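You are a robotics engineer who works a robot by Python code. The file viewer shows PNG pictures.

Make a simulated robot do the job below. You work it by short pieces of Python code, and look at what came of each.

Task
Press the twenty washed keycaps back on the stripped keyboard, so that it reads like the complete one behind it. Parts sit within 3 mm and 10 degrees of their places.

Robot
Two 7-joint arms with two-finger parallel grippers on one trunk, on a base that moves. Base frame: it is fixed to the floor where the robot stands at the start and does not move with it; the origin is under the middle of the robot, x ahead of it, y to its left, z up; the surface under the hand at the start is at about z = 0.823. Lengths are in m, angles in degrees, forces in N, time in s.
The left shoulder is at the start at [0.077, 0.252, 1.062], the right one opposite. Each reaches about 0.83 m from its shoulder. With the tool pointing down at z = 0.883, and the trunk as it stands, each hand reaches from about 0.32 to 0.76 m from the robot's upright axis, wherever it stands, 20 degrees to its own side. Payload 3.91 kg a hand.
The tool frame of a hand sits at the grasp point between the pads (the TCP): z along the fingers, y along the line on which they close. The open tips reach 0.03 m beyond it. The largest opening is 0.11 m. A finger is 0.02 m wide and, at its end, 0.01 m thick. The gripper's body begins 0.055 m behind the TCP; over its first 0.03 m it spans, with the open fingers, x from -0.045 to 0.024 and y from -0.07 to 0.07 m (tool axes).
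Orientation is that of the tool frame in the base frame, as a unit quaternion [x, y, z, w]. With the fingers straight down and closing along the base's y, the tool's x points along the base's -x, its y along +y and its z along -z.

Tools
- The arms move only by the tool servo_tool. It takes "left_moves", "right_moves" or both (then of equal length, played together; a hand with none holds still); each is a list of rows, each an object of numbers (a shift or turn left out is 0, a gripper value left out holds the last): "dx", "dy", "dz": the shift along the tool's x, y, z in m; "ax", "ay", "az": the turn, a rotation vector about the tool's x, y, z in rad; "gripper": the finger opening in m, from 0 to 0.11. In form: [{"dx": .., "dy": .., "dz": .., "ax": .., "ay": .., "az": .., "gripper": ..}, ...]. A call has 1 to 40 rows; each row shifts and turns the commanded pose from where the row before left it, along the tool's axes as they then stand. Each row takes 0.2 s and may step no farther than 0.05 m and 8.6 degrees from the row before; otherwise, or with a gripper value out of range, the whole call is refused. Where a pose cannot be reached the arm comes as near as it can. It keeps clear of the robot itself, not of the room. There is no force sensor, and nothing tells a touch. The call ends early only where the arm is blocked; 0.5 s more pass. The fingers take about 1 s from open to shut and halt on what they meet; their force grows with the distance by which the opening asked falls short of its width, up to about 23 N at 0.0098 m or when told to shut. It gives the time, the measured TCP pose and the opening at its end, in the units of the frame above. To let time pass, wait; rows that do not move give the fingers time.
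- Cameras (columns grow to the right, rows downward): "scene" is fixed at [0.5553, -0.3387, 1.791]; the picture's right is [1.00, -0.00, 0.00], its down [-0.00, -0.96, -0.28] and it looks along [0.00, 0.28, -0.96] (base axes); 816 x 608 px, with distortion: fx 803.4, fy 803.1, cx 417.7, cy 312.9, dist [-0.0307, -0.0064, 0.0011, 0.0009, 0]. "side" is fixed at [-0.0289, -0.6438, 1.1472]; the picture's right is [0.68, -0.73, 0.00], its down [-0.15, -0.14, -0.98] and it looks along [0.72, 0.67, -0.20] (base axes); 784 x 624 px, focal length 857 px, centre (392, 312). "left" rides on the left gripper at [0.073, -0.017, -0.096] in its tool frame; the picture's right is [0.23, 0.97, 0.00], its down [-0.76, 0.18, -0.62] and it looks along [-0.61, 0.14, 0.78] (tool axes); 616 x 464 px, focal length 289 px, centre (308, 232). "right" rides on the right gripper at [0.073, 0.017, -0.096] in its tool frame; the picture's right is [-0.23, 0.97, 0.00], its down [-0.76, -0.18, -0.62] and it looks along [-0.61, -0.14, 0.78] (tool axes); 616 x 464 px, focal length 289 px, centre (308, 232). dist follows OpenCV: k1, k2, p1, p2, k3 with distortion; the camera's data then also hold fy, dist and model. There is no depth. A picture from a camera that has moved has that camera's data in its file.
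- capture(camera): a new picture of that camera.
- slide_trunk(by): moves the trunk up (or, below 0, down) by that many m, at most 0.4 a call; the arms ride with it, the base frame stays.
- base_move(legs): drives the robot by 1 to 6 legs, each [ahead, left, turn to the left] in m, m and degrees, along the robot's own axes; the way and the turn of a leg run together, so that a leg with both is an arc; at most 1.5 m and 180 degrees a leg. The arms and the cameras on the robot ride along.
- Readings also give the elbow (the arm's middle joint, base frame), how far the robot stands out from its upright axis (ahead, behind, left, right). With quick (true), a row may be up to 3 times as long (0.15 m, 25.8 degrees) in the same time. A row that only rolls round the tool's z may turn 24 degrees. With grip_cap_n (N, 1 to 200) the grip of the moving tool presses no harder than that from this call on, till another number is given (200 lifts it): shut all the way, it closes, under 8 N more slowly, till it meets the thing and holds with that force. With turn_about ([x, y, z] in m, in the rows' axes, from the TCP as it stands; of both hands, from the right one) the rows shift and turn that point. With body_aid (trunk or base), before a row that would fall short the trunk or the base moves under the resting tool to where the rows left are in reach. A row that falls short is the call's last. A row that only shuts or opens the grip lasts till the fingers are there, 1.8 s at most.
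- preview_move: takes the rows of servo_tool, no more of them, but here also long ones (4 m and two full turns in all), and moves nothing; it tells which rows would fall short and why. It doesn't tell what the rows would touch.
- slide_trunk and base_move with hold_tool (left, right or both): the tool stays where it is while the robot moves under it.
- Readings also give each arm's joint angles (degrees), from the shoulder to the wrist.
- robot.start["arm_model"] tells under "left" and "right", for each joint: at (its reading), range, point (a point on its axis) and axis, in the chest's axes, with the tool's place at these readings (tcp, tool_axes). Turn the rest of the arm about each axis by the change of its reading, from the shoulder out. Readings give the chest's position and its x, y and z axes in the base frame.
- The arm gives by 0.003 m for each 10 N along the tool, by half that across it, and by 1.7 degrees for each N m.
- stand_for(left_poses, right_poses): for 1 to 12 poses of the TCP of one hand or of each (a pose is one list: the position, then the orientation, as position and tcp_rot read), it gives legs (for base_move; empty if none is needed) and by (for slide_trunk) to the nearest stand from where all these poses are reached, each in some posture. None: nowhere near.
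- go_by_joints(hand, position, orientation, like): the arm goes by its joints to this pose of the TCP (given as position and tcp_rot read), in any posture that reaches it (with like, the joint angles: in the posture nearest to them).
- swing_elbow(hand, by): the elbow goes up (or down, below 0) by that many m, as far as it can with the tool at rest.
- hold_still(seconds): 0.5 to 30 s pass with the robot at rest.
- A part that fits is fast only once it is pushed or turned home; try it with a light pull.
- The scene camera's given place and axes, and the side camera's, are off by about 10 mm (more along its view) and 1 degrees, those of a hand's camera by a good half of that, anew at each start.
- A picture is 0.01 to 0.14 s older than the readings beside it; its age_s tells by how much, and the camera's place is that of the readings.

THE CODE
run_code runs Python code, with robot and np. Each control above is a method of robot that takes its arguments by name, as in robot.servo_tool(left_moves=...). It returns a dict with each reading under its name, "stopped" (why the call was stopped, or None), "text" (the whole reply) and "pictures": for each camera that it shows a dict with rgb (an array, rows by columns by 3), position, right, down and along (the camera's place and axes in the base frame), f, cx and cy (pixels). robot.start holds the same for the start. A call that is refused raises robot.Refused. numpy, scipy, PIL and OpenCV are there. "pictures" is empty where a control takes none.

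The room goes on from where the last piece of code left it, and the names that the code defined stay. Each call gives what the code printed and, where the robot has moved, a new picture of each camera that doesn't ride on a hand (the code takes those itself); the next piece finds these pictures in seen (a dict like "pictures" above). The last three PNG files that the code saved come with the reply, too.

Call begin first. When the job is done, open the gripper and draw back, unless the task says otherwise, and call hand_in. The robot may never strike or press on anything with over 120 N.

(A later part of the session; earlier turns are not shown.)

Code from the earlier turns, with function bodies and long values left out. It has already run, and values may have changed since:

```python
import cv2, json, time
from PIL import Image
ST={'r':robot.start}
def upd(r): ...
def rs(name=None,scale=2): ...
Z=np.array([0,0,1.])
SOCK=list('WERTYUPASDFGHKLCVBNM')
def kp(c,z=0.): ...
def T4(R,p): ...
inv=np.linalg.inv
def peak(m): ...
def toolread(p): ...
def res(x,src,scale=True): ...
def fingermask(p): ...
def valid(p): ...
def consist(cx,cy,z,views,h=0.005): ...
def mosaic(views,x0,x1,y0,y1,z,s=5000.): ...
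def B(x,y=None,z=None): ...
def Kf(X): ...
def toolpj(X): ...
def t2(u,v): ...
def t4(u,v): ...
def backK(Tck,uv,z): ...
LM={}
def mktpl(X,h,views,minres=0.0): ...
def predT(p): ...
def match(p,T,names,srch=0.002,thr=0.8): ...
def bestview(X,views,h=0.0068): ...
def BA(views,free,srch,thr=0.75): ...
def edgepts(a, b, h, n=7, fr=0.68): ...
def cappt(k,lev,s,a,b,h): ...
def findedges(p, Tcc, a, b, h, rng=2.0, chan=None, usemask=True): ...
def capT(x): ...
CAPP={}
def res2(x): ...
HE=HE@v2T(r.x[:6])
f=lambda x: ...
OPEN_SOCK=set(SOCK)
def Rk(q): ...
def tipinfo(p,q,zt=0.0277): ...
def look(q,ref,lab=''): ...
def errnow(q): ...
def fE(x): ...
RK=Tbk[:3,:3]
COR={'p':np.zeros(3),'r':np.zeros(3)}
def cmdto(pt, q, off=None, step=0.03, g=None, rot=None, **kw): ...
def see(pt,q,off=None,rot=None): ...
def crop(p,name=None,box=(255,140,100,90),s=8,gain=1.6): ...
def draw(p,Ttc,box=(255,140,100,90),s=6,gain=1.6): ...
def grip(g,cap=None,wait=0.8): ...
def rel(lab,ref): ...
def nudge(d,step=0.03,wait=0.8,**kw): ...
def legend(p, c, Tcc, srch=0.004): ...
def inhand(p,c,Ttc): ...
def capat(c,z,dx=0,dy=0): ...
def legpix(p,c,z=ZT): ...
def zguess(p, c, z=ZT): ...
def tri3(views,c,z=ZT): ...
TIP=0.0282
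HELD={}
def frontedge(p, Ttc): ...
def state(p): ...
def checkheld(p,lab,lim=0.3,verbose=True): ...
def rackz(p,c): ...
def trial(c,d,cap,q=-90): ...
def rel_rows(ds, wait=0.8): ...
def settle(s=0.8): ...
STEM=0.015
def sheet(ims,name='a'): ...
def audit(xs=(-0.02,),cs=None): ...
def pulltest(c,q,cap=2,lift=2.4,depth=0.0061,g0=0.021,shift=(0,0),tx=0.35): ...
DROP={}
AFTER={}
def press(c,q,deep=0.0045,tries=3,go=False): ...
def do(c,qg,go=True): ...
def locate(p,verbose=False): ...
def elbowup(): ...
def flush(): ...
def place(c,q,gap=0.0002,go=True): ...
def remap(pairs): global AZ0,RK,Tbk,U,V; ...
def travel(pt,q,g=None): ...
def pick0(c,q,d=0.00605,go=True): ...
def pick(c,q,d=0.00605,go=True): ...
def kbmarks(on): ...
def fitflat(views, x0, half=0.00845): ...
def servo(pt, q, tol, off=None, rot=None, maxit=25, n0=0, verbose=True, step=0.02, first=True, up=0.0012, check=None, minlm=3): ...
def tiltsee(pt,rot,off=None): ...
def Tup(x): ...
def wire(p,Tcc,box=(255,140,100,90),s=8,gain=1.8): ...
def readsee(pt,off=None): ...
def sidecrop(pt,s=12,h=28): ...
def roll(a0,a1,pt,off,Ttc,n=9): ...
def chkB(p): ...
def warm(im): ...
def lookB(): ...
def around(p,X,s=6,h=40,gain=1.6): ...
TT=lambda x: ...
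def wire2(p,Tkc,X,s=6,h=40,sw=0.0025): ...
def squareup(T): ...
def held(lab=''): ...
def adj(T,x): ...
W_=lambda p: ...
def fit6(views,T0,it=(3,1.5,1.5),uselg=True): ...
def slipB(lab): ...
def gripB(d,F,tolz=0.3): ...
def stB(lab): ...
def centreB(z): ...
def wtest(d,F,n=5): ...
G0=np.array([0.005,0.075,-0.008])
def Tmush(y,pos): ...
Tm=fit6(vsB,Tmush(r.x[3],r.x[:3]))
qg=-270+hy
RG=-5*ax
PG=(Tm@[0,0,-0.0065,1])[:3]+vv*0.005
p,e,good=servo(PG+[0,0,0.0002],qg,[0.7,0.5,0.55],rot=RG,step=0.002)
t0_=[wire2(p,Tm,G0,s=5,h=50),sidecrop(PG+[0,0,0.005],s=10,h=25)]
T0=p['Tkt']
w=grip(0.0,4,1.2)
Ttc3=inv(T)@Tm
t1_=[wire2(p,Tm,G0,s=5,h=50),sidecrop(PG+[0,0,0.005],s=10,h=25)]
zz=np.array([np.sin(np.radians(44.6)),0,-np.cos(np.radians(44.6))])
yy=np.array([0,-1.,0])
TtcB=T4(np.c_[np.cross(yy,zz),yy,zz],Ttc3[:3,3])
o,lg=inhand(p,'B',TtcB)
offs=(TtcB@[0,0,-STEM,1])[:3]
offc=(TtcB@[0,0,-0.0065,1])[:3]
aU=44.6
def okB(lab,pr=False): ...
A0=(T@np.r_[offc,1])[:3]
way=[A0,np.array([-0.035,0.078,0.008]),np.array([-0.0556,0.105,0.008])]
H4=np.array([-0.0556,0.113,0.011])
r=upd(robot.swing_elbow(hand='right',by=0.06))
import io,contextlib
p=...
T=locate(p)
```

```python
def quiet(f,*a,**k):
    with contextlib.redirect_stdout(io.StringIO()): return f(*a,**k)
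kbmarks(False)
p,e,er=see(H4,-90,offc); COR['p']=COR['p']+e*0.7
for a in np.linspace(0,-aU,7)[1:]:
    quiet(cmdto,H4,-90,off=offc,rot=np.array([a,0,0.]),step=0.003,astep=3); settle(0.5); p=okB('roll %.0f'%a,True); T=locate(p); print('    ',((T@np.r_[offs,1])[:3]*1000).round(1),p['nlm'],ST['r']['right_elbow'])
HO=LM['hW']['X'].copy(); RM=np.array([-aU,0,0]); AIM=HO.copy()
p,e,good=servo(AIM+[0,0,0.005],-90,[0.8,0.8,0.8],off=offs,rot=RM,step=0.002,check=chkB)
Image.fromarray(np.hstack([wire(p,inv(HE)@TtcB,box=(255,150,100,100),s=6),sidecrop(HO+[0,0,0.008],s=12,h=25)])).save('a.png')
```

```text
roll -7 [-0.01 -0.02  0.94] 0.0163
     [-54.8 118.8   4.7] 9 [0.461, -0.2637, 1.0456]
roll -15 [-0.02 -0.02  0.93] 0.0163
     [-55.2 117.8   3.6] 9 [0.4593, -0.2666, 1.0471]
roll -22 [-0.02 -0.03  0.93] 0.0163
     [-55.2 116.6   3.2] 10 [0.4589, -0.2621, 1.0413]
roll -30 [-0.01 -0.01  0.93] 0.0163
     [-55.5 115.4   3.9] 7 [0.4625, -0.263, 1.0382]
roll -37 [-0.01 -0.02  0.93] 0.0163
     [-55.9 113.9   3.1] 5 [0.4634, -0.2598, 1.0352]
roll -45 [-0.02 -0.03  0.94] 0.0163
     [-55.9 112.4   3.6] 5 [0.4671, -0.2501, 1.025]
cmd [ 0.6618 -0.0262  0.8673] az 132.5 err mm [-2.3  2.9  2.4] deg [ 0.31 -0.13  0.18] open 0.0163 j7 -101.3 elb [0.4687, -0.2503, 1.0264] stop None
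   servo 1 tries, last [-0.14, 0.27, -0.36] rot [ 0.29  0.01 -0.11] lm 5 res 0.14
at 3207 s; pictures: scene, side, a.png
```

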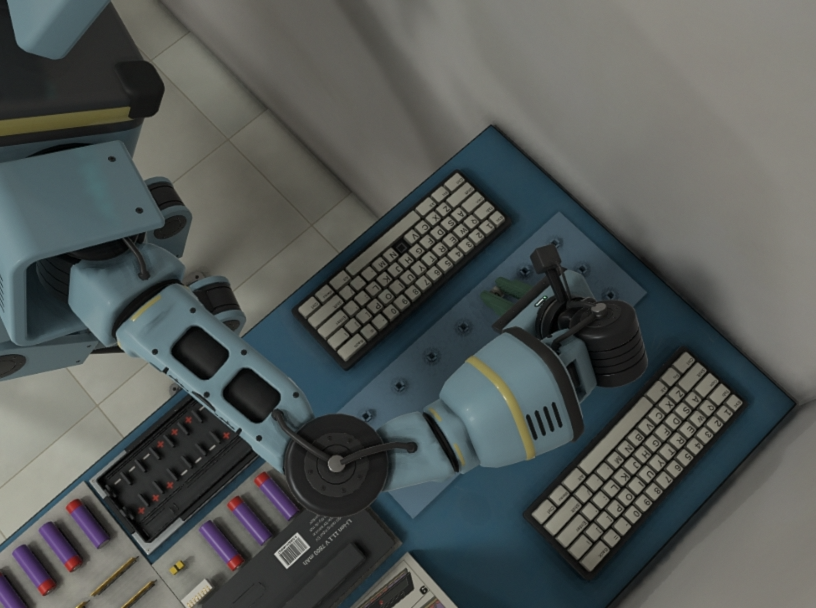

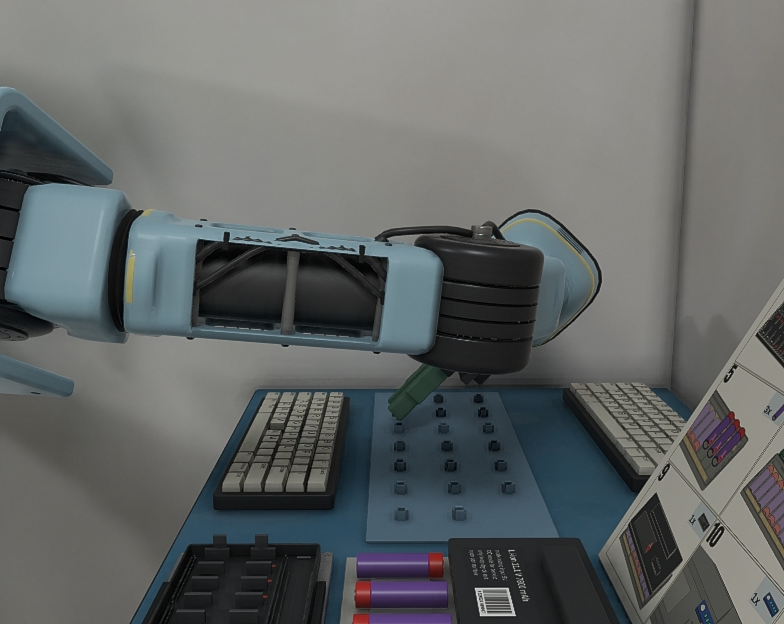

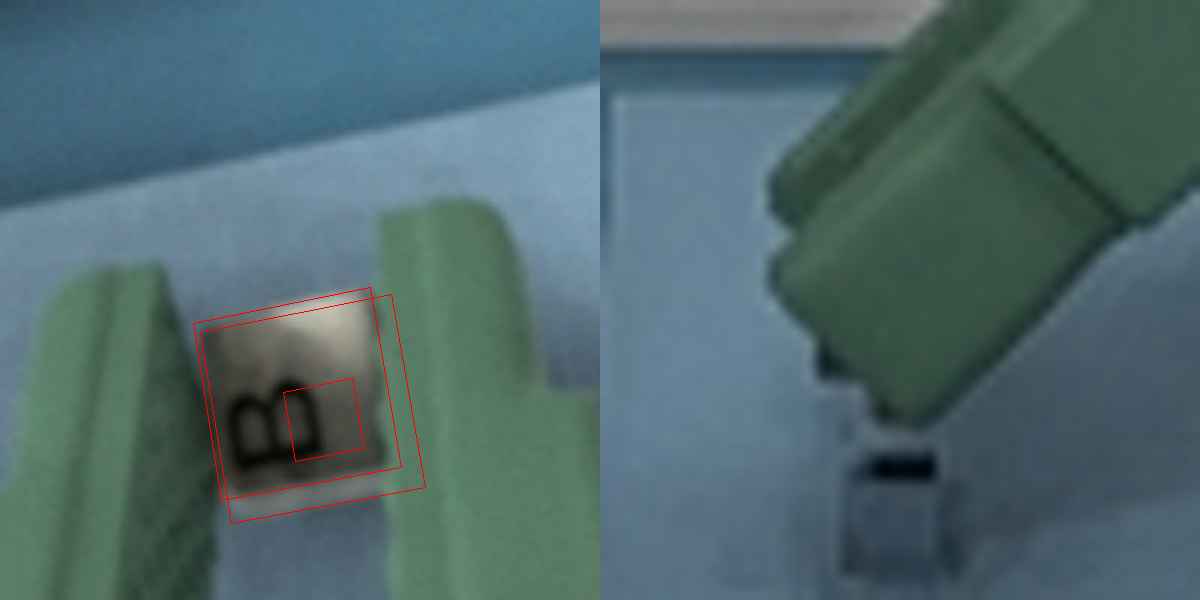

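```python
def insertB():
    inside=False
    for a in range(8):
        p,e=lookB()
        if e[2]<0.0008:
            d=np.r_[-e[:2]*0.6,0.0015-e[2]]; COR['p'][:2]-=d[:2]; rel_rows([RK@d])
        p,e,good=servo(AIM+[0,0,0.0015],-90,[0.4,0.4,0.7],off=offs,rot=RM,step=0.003,check=chkB,first=False)
        e=e+[0,0,0.0015]
        d=np.r_[-e[:2]*0.5,-0.0003-e[2]]; COR['p'][:2]-=d[:2]; rel_rows([RK@d])
        p,e=lookB()
        if np.abs(e[:2]).max()<=0.00045: inside=True; break
    assert inside
    for k in range(6):
        d=np.r_[-e[:2]*0.4,-0.0012]; COR['p'][:2]-=d[:2]; rel_rows([RK@d])
        p,e=lookB()
        if e[2]<-0.0040: break
    return p
p=insertB()
Image.fromarray(np.hstack([wire(p,inv(HE)@TtcB,box=(255,150,100,100),s=6),sidecrop(HO+[0,0,0.008],s=12,h=25)])).save('a.png')
```

```text
[-0.27  0.14  5.35] [ 0.29  0.01 -0.11] [-0.02 -0.02  0.93] 0.0163
   servo 17 tries, last [0.19, 0.38, 0.23] rot [ 0.26  0.03 -0.1 ] lm 5 res 0.06 
   [-0.44 -0.21  0.2 ] [ 0.29  0.01 -0.1 ] [-0.   -0.02  0.93] 0.0163
   [ 0.01 -0.51 -0.94] [ 0.29  0.07 -0.15] [-0.01 -0.04  0.93] 0.0163
   [ 0.13 -0.39 -2.11] [ 0.29 -0.03 -0.12] [-0.01 -0.02  0.94] 0.0163
   [ 0.08 -0.33 -3.91] [ 0.31  0.04 -0.12] [-0.01 -0.03  0.93] 0.0163
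   [ 0.02 -0.35 -5.41] [ 0.31  0.03 -0.12] [-0.   -0.02  0.93] 0.0163
at 3234 s; pictures: scene, side, a.png
```

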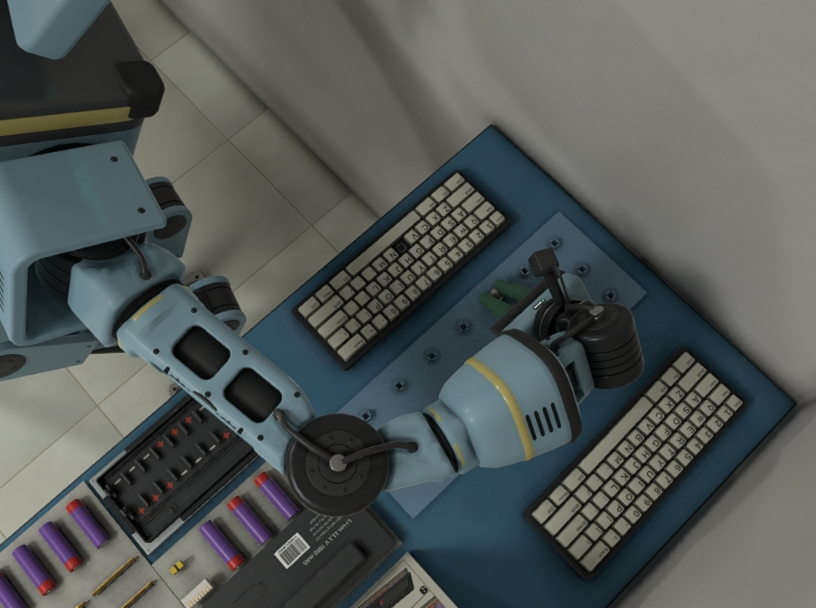

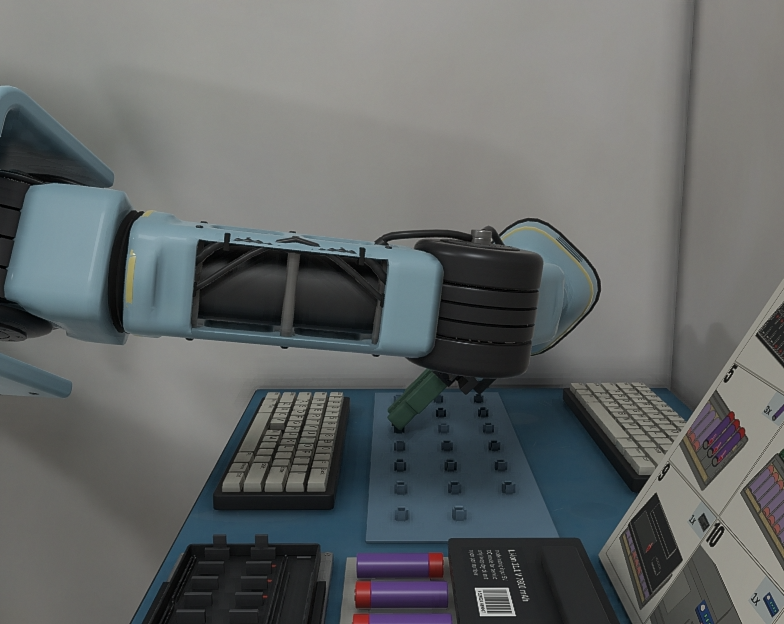

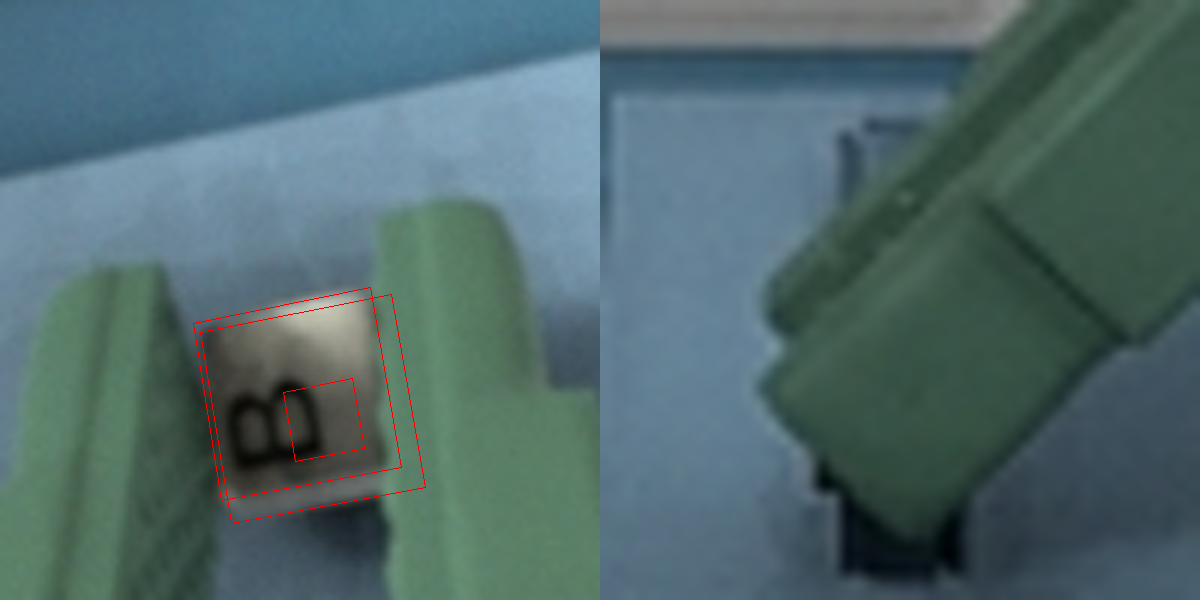

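```python
print(grip(0.028))
rel_rows([Z*0.003,Z*0.005,Z*0.008,Z*0.01,Z*0.014])
P0=HO+[0,0,0.045]; LM['hW']['on']=False
quiet(cmdto,P0,-90,rot=RM,step=0.015)
for a in (-33,-22,-11): quiet(cmdto,P0,-90,rot=np.array([a,0,0.]),step=0.015)
quiet(cmdto,P0,-90,step=0.015,g=0.05); settle()
vs=[]; HC=CAPP['W'][:3].copy(); YB=-np.pi/2
for q,dv,z in ((-90,0.04,0.02),(-270,0,0.02),(-180,0,0.02),(-180,0,0.008)):
    quiet(cmdto,HC+[0,dv,z],q,step=0.015); settle(); p=rs(); locate(p); vs.append(p)
    print(q,z,legend(p,'B',p['Tck']@capT(np.r_[HC,YB])),p['nlm'],round(p['res'],2))
Tf=fit6(vs,capT(np.r_[HC,YB]),it=(2,1.5,1.5)); print(HC,ST['r']['right_elbow'])
Image.fromarray(np.hstack([wire2(p,Tf,HC) for p in (vs[0],vs[1],vs[3])])).save('a.png')
```

```text
0.0281
-90 0.02 [ 0.31   -0.4056  0.9482] 11 0.22
-270 0.02 [ 0.6172 -0.6357  0.9653] 8 0.12
-180 0.02 [ 0.4989 -0.5756  0.9193] 6 0.13
-180 0.008 [ 0.5221 -0.4694  0.9261] 6 0.21
fit [-56.14 112.82   4.02] [ -0.2   1.3 -89.1] 120 4 0.15
[-0.0556  0.1132  0.004 ] [0.4633, -0.2608, 1.0395]
at 3255 s; pictures: scene, side, a.png
```

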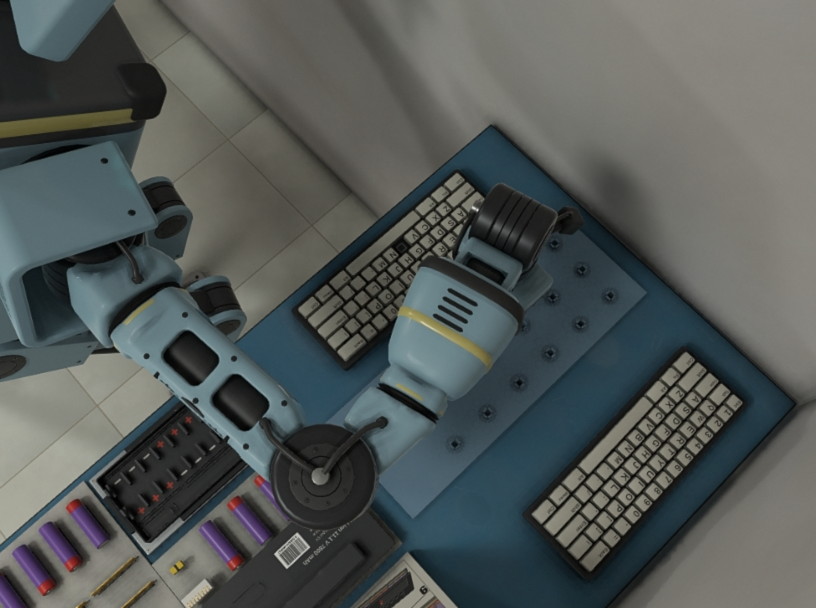

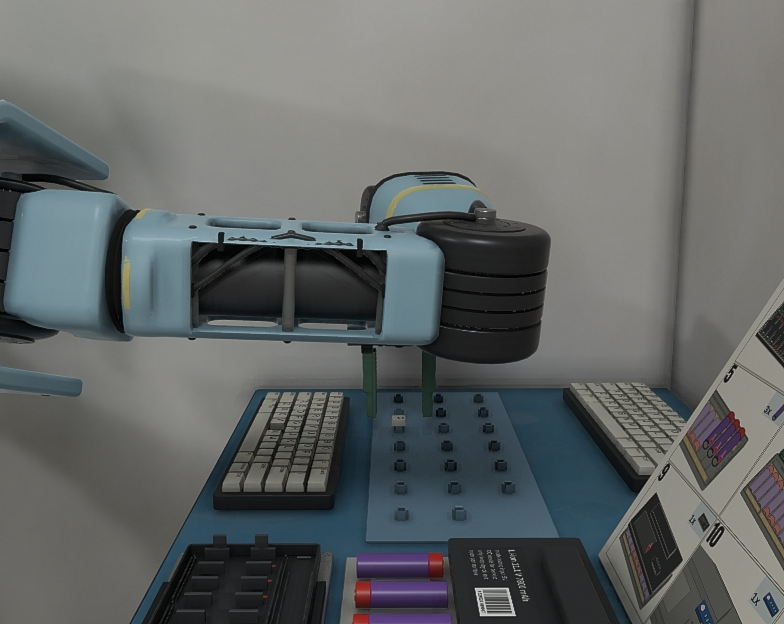

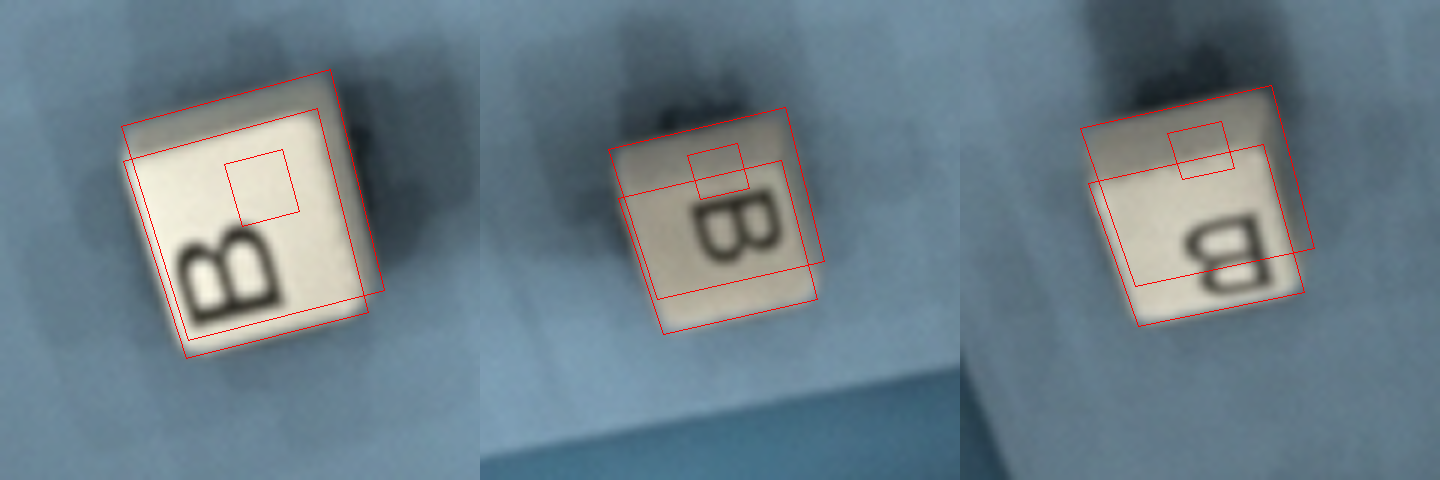

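```python
C=np.r_[Tf[:2,3],0.004]; q=-180
grip(0.026,4)
quiet(servo,C+[0,0,0.004],q,[1,1,1])
for tr in range(8):
    for k in range(3):
        p,e,good=quiet(servo,np.r_[(C[:2]+HC[:2])/2,0.004-0.0077],q,[0.6,0.35,0.35],step=0.004,first=(k==0))
        if good: break
    w=grip(0.0,4,1.2); p1=rs(); T1=locate(p1)
    Ttc=inv(T1)@capT(np.r_[C,YB]); o,lg=inhand(p1,'B',Ttc); depth=TIP-Ttc[2,3]
    Ttc[:3,3]=o; o=inhand(p1,'B',Ttc)[0]; print('closed',w,'depth %.2f'%(depth*1000),'off',(o*1000).round(2),good,lg.round(2),p1['nlm'])
    if 0.0072<depth<0.0080 and abs(o[0])<0.001: break
    grip(0.026); rel_rows([Z*0.003])
else: raise RuntimeError('no good grip')
HELD.clear(); HELD.update(c='B',Ttc=Ttc,off=o,fe=frontedge(p1,Ttc)[0],q=-90,depth=depth,tiles=[draw(p1,Ttc,s=3)])
grip(0.0,9,0.8)
for k in range(12):
    X,ok=stB('lift'); assert ok
    if X[2]>0.0105: break
    dd=np.r_[-X[:2]*0.5,0.0015]; COR['p'][:2]-=dd[:2]; rel_rows([RK@dd],0.6)
offs=HELD['off']+HELD['Ttc'][:3,:3]@[0,0,-STEM]
def stepto(pt,q,lab,pr=False):
    quiet(cmdto,pt,q,off=offs,step=0.002,astep=4); settle(0.5); p,e,er=see(pt,q,offs)
    o,lg,fe=state(p); sl=np.full(3,9.) if o is None else (o-HELD['off'])*1000
    if pr or np.abs(sl).max()>0.2: print(lab,'foot',((pt+e)*1000).round(1),'slip',sl[:2].round(2),'edge %.2f'%(fe[0]-HELD['fe']),p['open'],'lm',p['nlm'],'elb',ST['r']['right_elbow'][2])
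    if np.abs(sl).max()>0.25 or not 0.015<p['open']<0.0168: Image.fromarray(draw(p,HELD['Ttc'])).save('a.png'); raise RuntimeError('moved in the grip')
    if p['nlm']>=4 and p['res']<0.4: COR['p']=COR['p']+e*0.4
    return p
def walk(a,b,q,ds,lab):
    a=np.array(a);b=np.array(b); n=int(np.ceil(np.linalg.norm(b-a)/ds))
    for i in range(1,n+1): p=stepto(a+(b-a)*i/n,q,lab,i%5==0 or i==n)
    return p
W0=np.r_[HC[:2],0.0005]
stepto(W0,-180,'start',True)
for qq in (-157.5,-135,-112.5,-90): stepto(W0,qq,'yaw',True)
kbmarks(True)
W1=np.array([-0.05,0.068,0.0005]); p=walk(W0,W1,-90,0.003,'to gap')
```

```text
closed 0.016 depth 7.61 off [ 0.34  0.03 20.59] True [-0.05  0.25  0.95] 6
    lift slip [-0.01  0.01] edge 0.02 open 0.0155 at [-0.24 -0.33 -0.03]
    lift slip [-0.  0.] edge -0.05 open 0.0155 at [-0.26 -0.37  1.95]
    lift slip [-0.01  0.  ] edge -0.10 open 0.0155 at [-0.12 -0.3   3.25]
    lift slip [-0.01  0.01] edge -0.08 open 0.0155 at [ 0.02 -0.2   4.71]
    lift slip [-0.01  0.01] edge -0.05 open 0.0155 at [-0.79  0.46  5.74]
    lift slip [-0. -0.] edge 0.05 open 0.0155 at [-0.05 -0.24  7.74]
    lift slip [-0.01  0.  ] edge 0.01 open 0.0155 at [ 0.02 -0.18  9.16]
    lift slip [-0.01  0.01] edge -0.01 open 0.0155 at [-0.6   0.6  10.58]
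start foot [-55.9 113.3   1. ] slip [-0.    0.01] edge -0.05 0.0155 lm 6 elb 1.0399
yaw foot [-56.2 113.2   1.4] slip [-0.    0.01] edge -0.14 0.0155 lm 6 elb 1.0384
yaw foot [-56.1 112.9   0.4] slip [ 0.03 -0.  ] edge -0.00 0.0155 lm 6 elb 1.0372
yaw foot [-56.  114.2  -0.5] slip [-0.02  0.02] edge 0.03 0.0155 lm 7 elb 1.0402
yaw foot [-56.  112.9   1.1] slip [-0.01  0.02] edge 0.00 0.0155 lm 9 elb 1.0388
to gap foot [-54.5  99.1   0.5] slip [-0.01  0.02] edge -0.31 0.0155 lm 16 elb 1.0388
to gap foot [-52.4  84.5   1. ] slip [-0.    0.02] edge -0.29 0.0155 lm 20 elb 1.0378
to gap foot [-49.5  70.7  -0.4] slip [-0.01  0.03] edge -0.21 0.0155 lm 22 elb 1.0358
to gap foot [-50.2  68.5  -0.4] slip [-0.    0.03] edge -0.31 0.0155 lm 20 elb 1.0356
at 3310 s; pictures: scene, side
```

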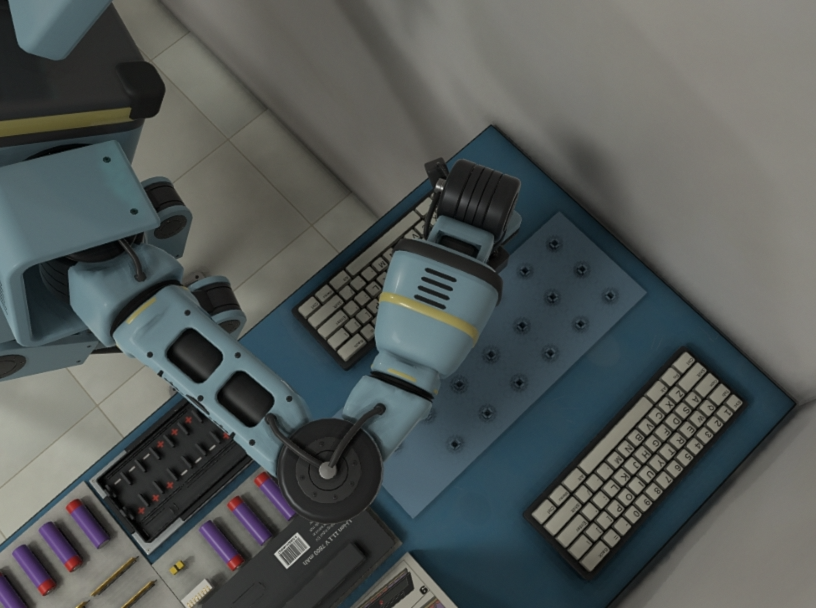

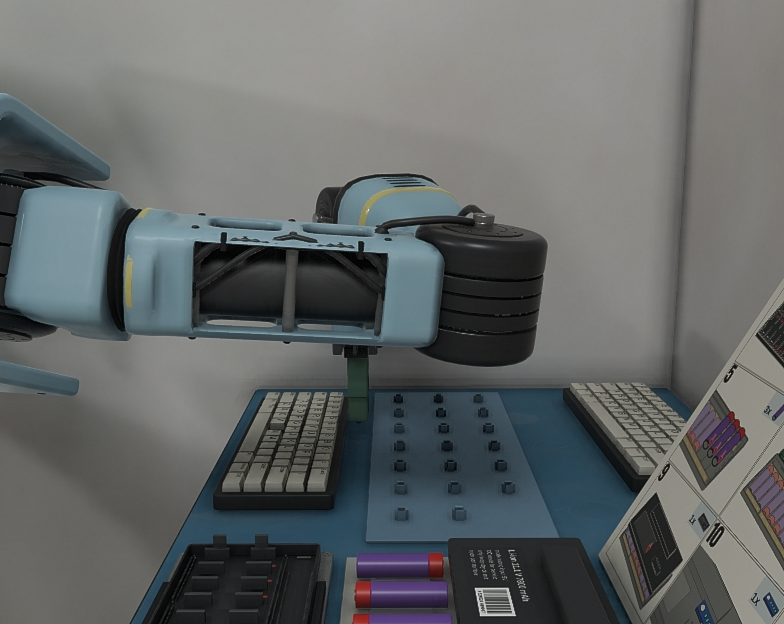

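```python
for n in LM:
    if n[0]=='h': LM[n]['on']=False
W2=np.array([-0.05,0.066,0.0118]); p=walk(W1,W2,-90,0.0012,'rise')
W3=kp('B')+[0,0,0.0118]; p=walk(W2,W3,-90,0.003,'over keys')
Image.fromarray(np.hstack([draw(p,HELD['Ttc'],box=(240,110,130,130),s=5),cv2.resize(sidecrop(W3+[0,0,0.005],s=12,h=25),(650,650))])).save('a.png')
```

```text
rise foot [-49.7  67.3   6.5] slip [-0.    0.03] edge -0.12 0.0155 lm 16 elb 1.0386
rise foot [-50.2  66.   12.4] slip [-0.01  0.03] edge -0.11 0.0155 lm 17 elb 1.0373
over keys foot [-43.6  52.   12.4] slip [-0.01  0.04] edge 0.18 0.0155 lm 19 elb 1.0383
over keys foot [-39.   39.   11.3] slip [-0.01  0.02] edge -0.15 0.0155 lm 20 elb 1.0335
over keys foot [-32.7  24.4  13. ] slip [0.01 0.03] edge -0.00 0.0155 lm 24 elb 1.0358
over keys foot [-26.6  10.7  12.5] slip [-0.    0.03] edge -0.01 0.0155 lm 26 elb 1.0346
over keys foot [-21.2  -2.8  11.9] slip [-0.    0.03] edge 0.10 0.0155 lm 26 elb 1.0361
over keys foot [-14.7 -16.3  11.6] slip [0.   0.03] edge 0.29 0.0155 lm 25 elb 1.0369
over keys foot [-14.6 -19.3  11.6] slip [-0.    0.03] edge 0.25 0.0155 lm 26 elb 1.0343
at 3357 s; pictures: scene, side, a.png
```

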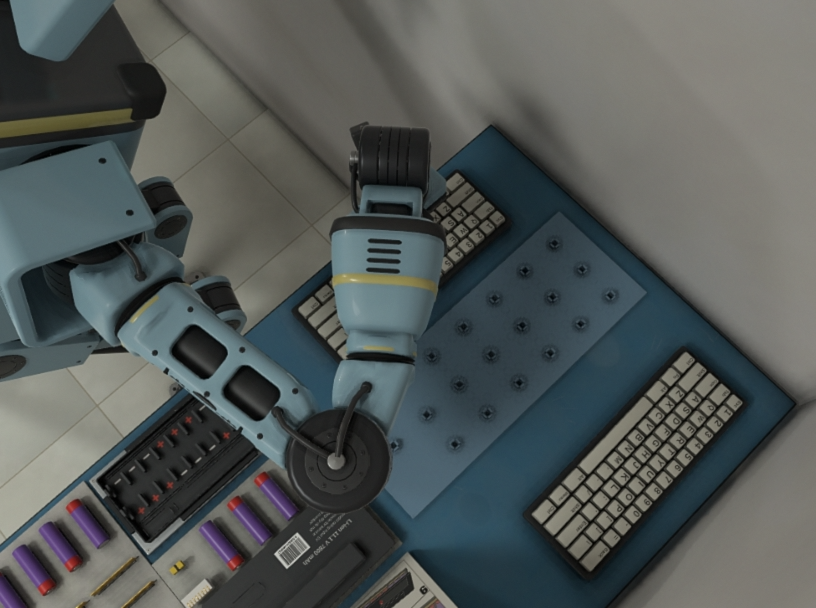

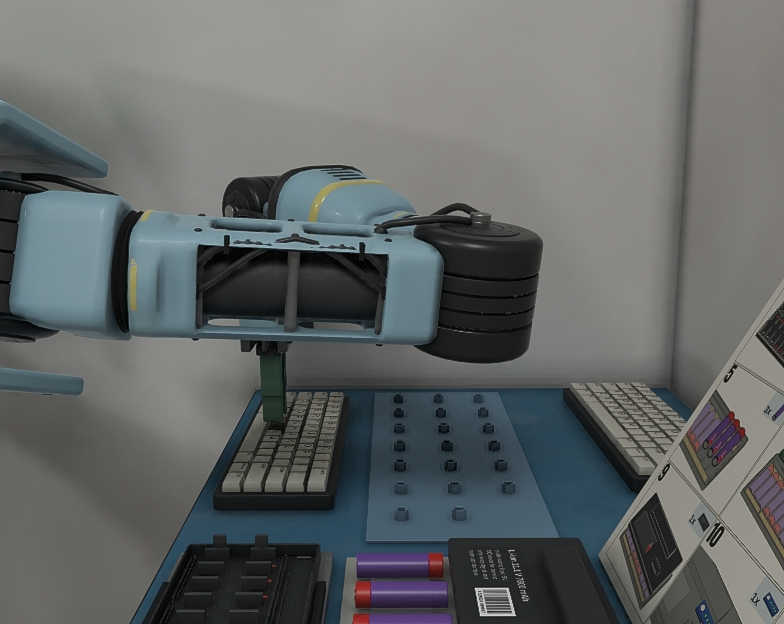

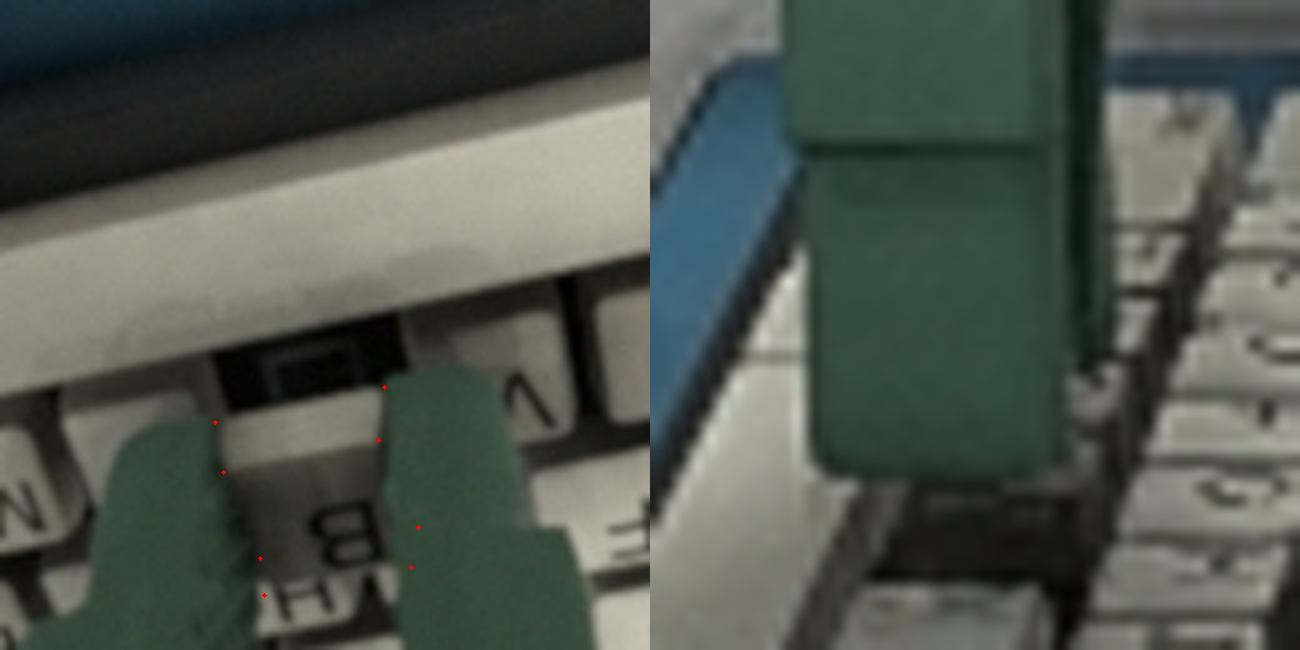

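```python
S_=kp('B'); OPEN_SOCK.discard('B')
offs=HELD['off']+HELD['Ttc'][:3,:3]@[0,0,-STEM]+[0.00012,0,0]
p=walk(W3,S_+[0,0,0.003],-90,0.0015,'down')
zrel=0.0084+HELD['depth']-STEM; print('zrel',zrel)
def chk(p):
    o,lg,fe=state(p)
    if o is None or np.abs(o-HELD['off']).max()>0.0003: raise RuntimeError('moved in the grip')
fine=lambda e:np.abs(e[:2]).max()<=0.00033 and -0.0004<e[2]<=0.00045
ok=False
for a in range(15):
    p,e,good=servo(S_+[0,0,zrel+0.0013],-90,[0.4,0.4,0.6],off=offs,step=0.003,verbose=False,check=chk,first=(a==0))
    d=np.r_[-e[:2]*0.5,-0.0013-e[2]]
    for k in range(4):
        COR['p'][:2]-=d[:2]; rel_rows([RK@d]); p,e,er=see(S_+[0,0,zrel],-90,offs); chk(p); print(a,k,(e*1000).round(2),er.round(2),p['nlm'],round(p['res'],2))
        if fine(e):
            flush(); p,e,er=see(S_+[0,0,zrel],-90,offs); chk(p); print('   flushed',(e*1000).round(2))
            if fine(e): ok=True; break
        if e[2]<-0.0003: break
        d=np.r_[-e[:2]*0.6,-np.clip(e[2],-0.001,0.0008)*0.8]
    if ok: break
    rel_rows([RK@np.r_[0,0,0.0013-e[2]]])
print(ok)
Image.fromarray(draw(p,HELD['Ttc'],box=(240,110,130,130),s=6)).save('a.png')
```

```text
down foot [-13.9 -17.2   3.9] slip [0.   0.02] edge 0.23 0.0155 lm 25 elb 1.0341
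down foot [-14.9 -18.5   2.9] slip [0.   0.03] edge 0.22 0.0155 lm 25 elb 1.0333
zrel 0.0010078509170061145
cmd [0.5317 0.0535 0.8735] az 132.5 err mm [-3.4  2.   2.6] deg [ 0.18 -0.07 -0.13] open 0.0155 j7 -46.7 elb [0.4735, -0.248, 1.0333] stop None
cmd [0.5311 0.0535 0.8731] az 133.0 err mm [-4.9  2.2  3. ] deg [ 0.06 -0.    0.19] open 0.0155 j7 -47.5 elb [0.4735, -0.248, 1.0333] stop None
0 0 [-0.65 -0.59  1.4 ] [-0.02 -0.14  0.3 ] 25 0.11
0 1 [-0.63 -0.58  0.38] [-0.01 -0.16  0.29] 26 0.12
0 2 [0.05 0.17 0.35] [ 0.   -0.17  0.28] 25 0.12
   flushed [0.05 0.14 0.37]
True
at 3379 s; pictures: scene, side, a.png
```

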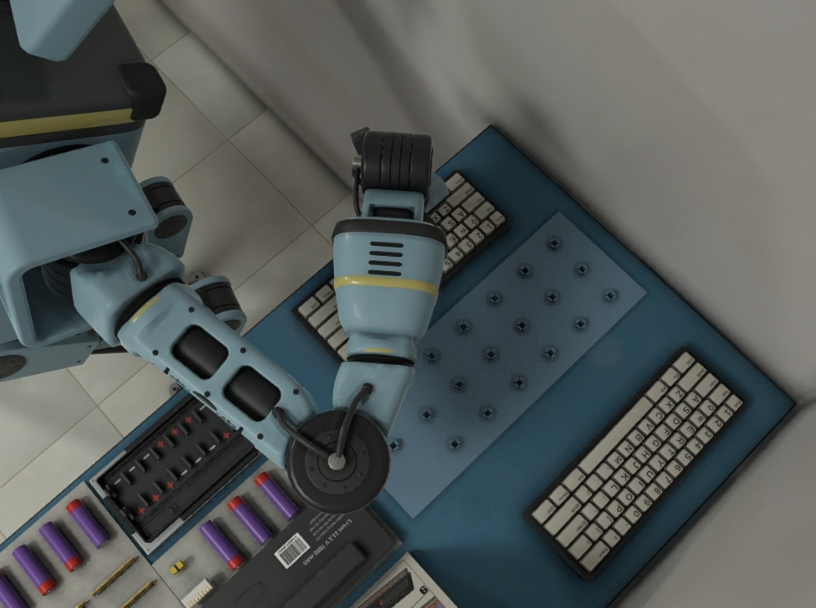

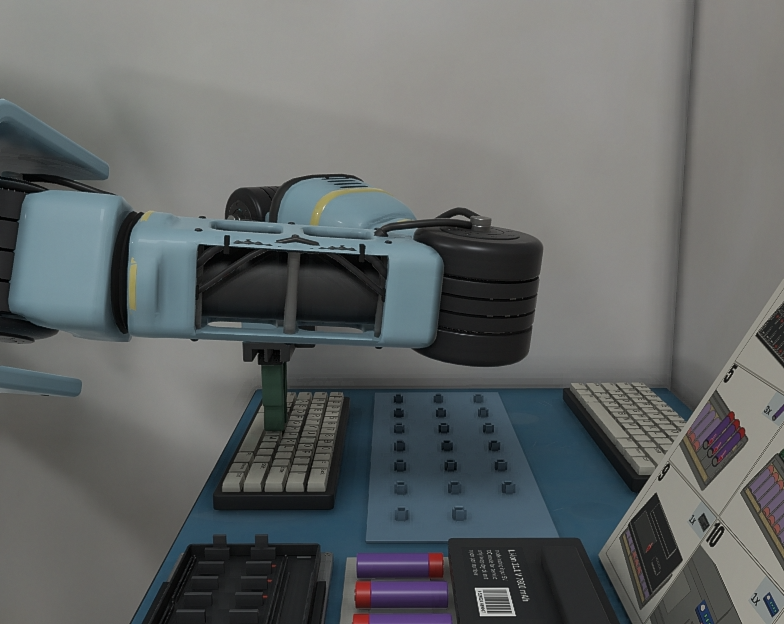

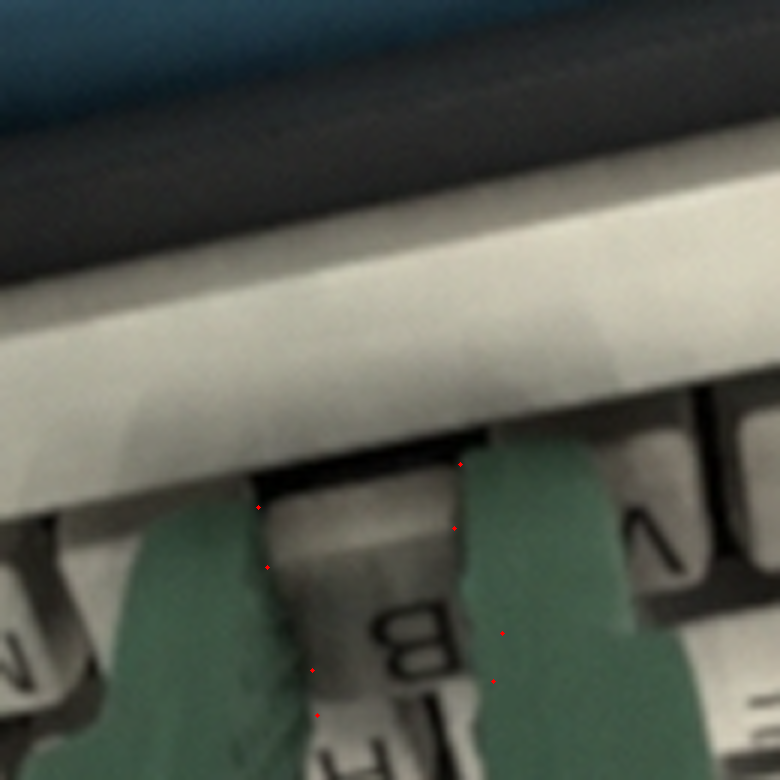

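```python
T0=p['Tkt']; grip(0.0205); p=rs(); locate(p); z=zguess(p,'B'); print('dropped to',z,'hand moved',((p['Tkt']-T0)[:3,3]*1000).round(2))
a=crop(p,None,(240,110,130,130),s=5)
rel_rows([Z*0.003,Z*0.005],0.5); grip(0.04); p=rs(); locate(p); z=zguess(p,'B'); print(z); DROP['B']=z
Image.fromarray(np.hstack([a,crop(p,None,(240,110,130,130),s=5)])).save('a.png')
```

```text
dropped to [8.3113 0.084 ] hand moved [-0.    0.01  0.01]
[8.3192 0.0536]
at 3383 s; pictures: scene, side, a.png
```

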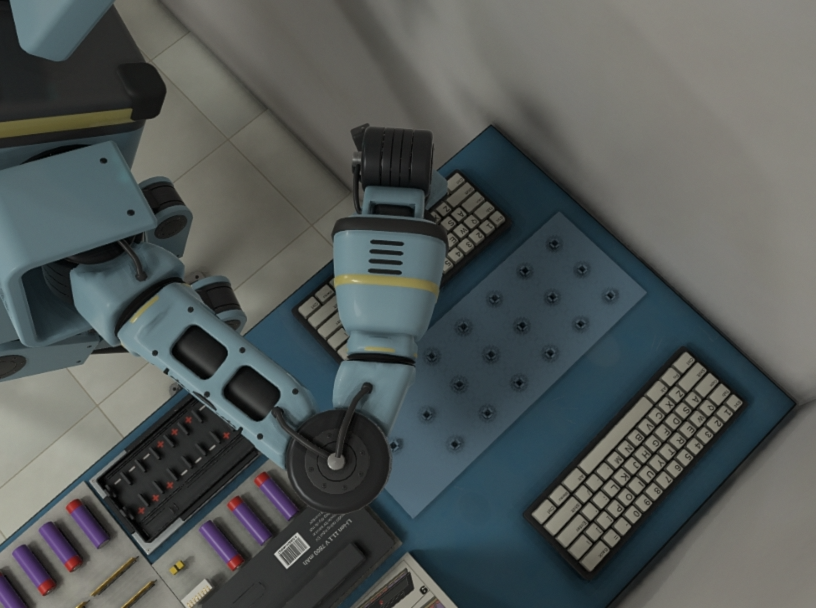

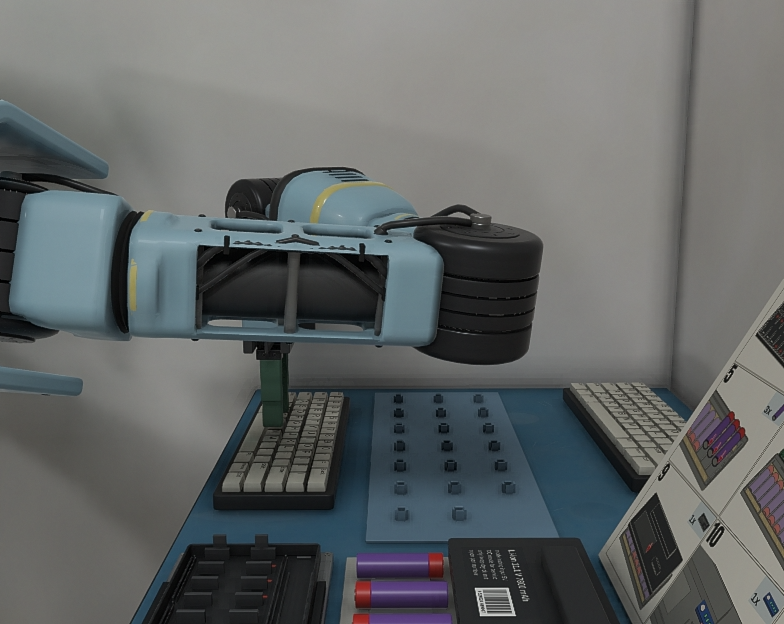

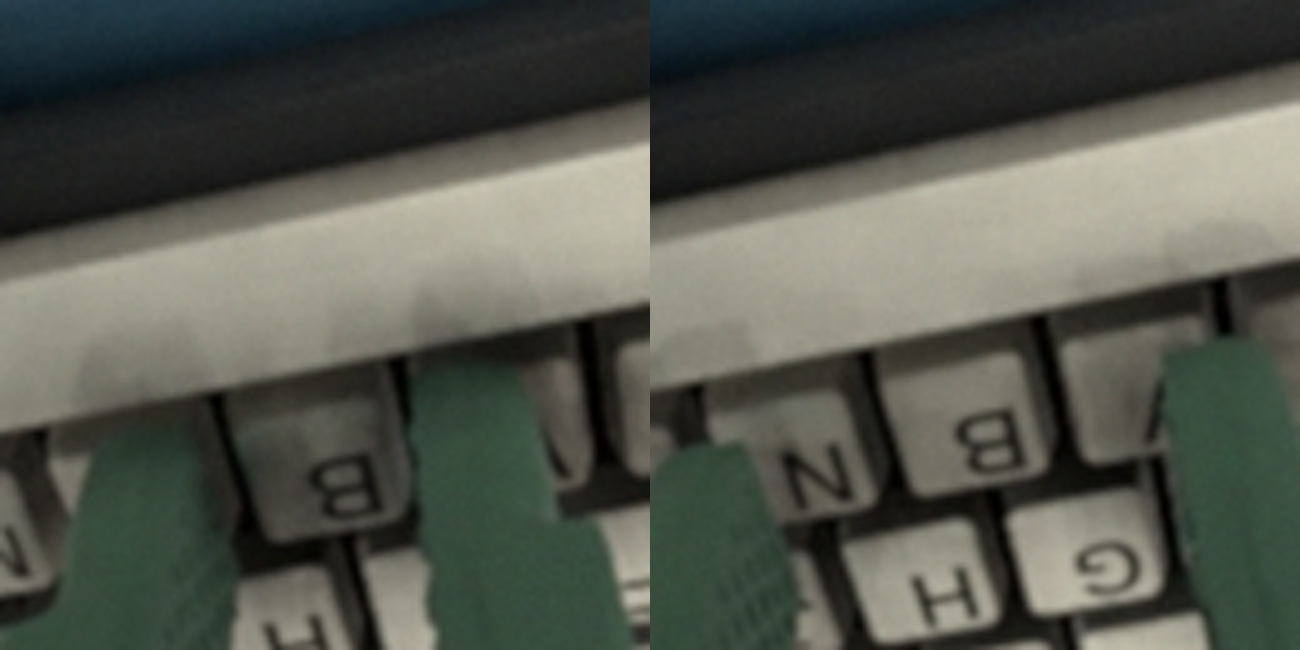

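```python
HELD.clear()
print(press('B',-90), DROP['B'], AFTER['B'])
print({c:(None if DROP.get(c) is None else DROP[c].round(2).tolist(), None if AFTER.get(c) is None else AFTER[c].round(2).tolist()) for c in SOCK})
```

```text
cmd [0.5325 0.0522 0.8749] az 133.0 err mm [-5.4  2.7  3.2] deg [-0.05  0.04  0.19] open 0.0002 j7 -47.5 elb [0.4744, -0.2464, 1.0338] stop None
   pressed, tip at [-0.03  0.13  0.2 ] -> cap [8.4  0.01] NOT SURE
cmd [0.5321 0.053  0.8805] az 133.0 err mm [-4.5  3.   2.4] deg [ 0.37 -0.14  0.04] open 0.0401 j7 -47.7 elb [0.4743, -0.2443, 1.0355] stop None
cmd [0.5321 0.053  0.8735] az 133.0 err mm [-6.3  2.   3.3] deg [ 0.42 -0.03  0.19] open 0.0002 j7 -47.6 elb [0.476, -0.2504, 1.0292] stop None
   pressed, tip at [0.6  0.73 0.34] -> cap [8.42 0.02] home
True [8.3192 0.0536] [8.4189 0.0216]
{'W': ([8.39, 0.25], [8.47, -0.06]), 'E': ([8.49, 0.02], [8.44, 0.07]), 'R': ([8.51, -0.21], [8.29, -0.1]), 'T': ([8.15, 0.17], [8.24, 0.16]), 'Y': ([7.88, -0.08], [8.36, -0.11]), 'U': ([8.48, -0.04], [8.23, -0.06]), 'P': ([7.88, 0.28], [8.25, 0.05]), 'A': ([8.34, -0.06], [8.03, -0.28]), 'S': (None, None), 'D': ([7.71, -0.08], [8.17, 0.03]), 'F': ([8.3, -0.05], [8.3, -0.12]), 'G': (None, None), 'H': (None, None), 'K': ([8.31, -0.01], [8.31, -0.05]), 'L': (None, None), 'C': ([7.74, 0.12], [8.4, 0.01]), 'V': (None, None), 'B': ([8.32, 0.05], [8.42, 0.02]), 'N': ([8.22, 0.11], [8.33, -0.14]), 'M': ([8.32, -0.0], [8.35, 0.04])}
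at 3407 s; pictures: scene, side
```

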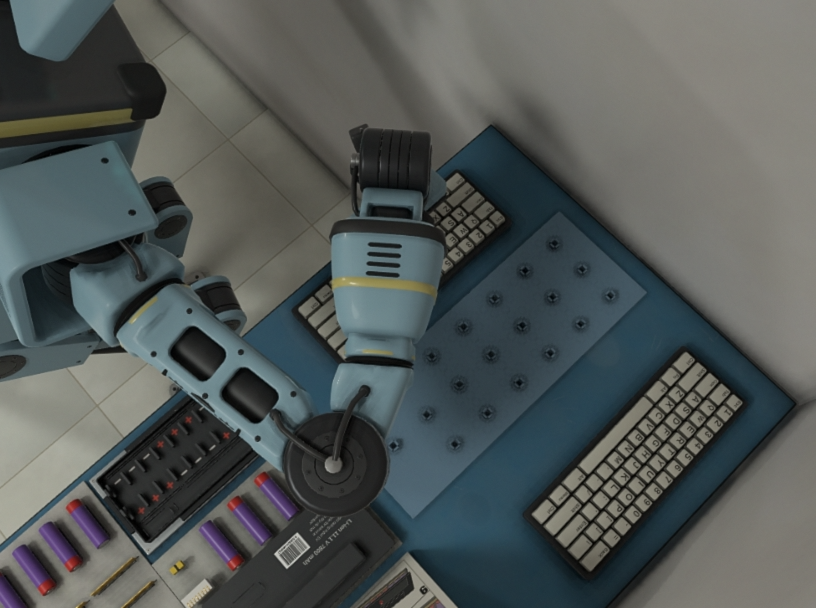

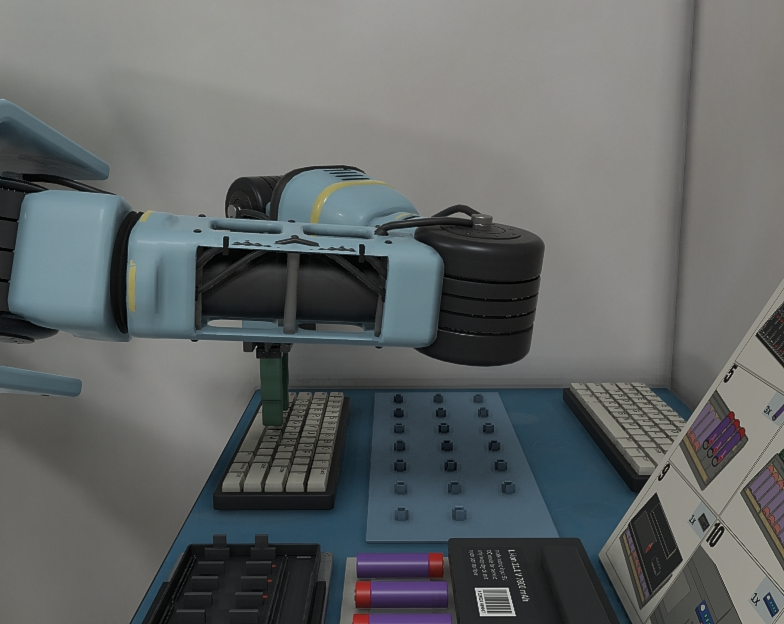

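```python
OPEN_SOCK.clear()
nudge([0,0,12],step=0.006)
vsA=[]
for q,xs,y in ((-90,(0.04,-0.02,-0.08,-0.04),0.0),(-270,(-0.04,-0.09,-0.02,0.04),0.0)):
    for x in xs:
        quiet(cmdto,[x,y,0.024],q,g=0.1,step=0.02); settle(); p=rs(); locate(p); vsA.append(p); print(q,x,p['nlm'],round(p['res'],2),ST['r']['right_elbow'])
AUD={}
for c in SOCK:
    use=[p for p in vsA if abs(p['Tkt'][0,3]-kp(c)[0])<0.085]
    r=tri3(use,c); AUD[c]=r; print(c,None if r is None else (r[0].round(2).tolist(),r[1],round(r[2],2)))
```

```text
cmd [0.5321 0.053  0.8935] az 133.0 err mm [-5.5 -0.2  3. ] deg [ 0.52 -0.08  0.19] open 0.04 j7 -47.3 elb [0.4758, -0.2458, 1.0352] stop None
-90 0.04 20 0.07 [0.4272, -0.2928, 1.0554]
-90 -0.02 23 0.08 [0.4698, -0.2521, 1.0395]
-90 -0.08 18 0.12 [0.4991, -0.2092, 1.0235]
-90 -0.04 20 0.11 [0.4832, -0.2353, 1.0324]
-270 -0.04 24 0.09 [0.4835, -0.2378, 1.035]
-270 -0.09 18 0.06 [0.5096, -0.198, 1.0264]
-270 -0.02 25 0.09 [0.4743, -0.2509, 1.0358]
-270 0.04 24 0.08 [0.4273, -0.2953, 1.0539]
W ([-0.1, -0.08, 8.3], 5, np.float64(0.07))
E ([-0.04, 0.06, 8.31], 6, np.float64(0.06))
R ([0.09, 0.03, 8.28], 6, np.float64(0.11))
T ([-0.16, -0.01, 8.31], 7, np.float64(0.11))
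Y ([0.1, 0.02, 8.33], 7, np.float64(0.07))
U ([-0.04, 0.03, 8.31], 6, np.float64(0.05))
P ([-0.05, -0.01, 8.28], 2, np.float64(0.01))
A ([-0.24, 0.11, 8.35], 5, np.float64(0.08))
S ([-0.04, -0.15, 8.41], 5, np.float64(0.07))
D ([-0.06, -0.11, 8.36], 6, np.float64(0.13))
F ([-0.08, 0.01, 8.35], 8, np.float64(0.1))
G ([0.05, -0.04, 8.36], 8, np.float64(0.09))
H ([-0.06, -0.02, 8.29], 7, np.float64(0.2))
K ([0.11, 0.05, 8.1], 6, np.float64(0.48))
L ([0.04, 0.0, 8.29], 3, np.float64(0.04))
C ([-0.04, -0.01, 8.37], 6, np.float64(0.12))
V ([-0.13, -0.12, 8.25], 7, np.float64(0.2))
B ([-0.02, 0.04, 8.38], 8, np.float64(0.19))
N ([0.1, -0.01, 8.43], 7, np.float64(0.14))
M ([-0.02, 0.03, 8.34], 5, np.float64(0.04))
at 3427 s; pictures: scene, side
```

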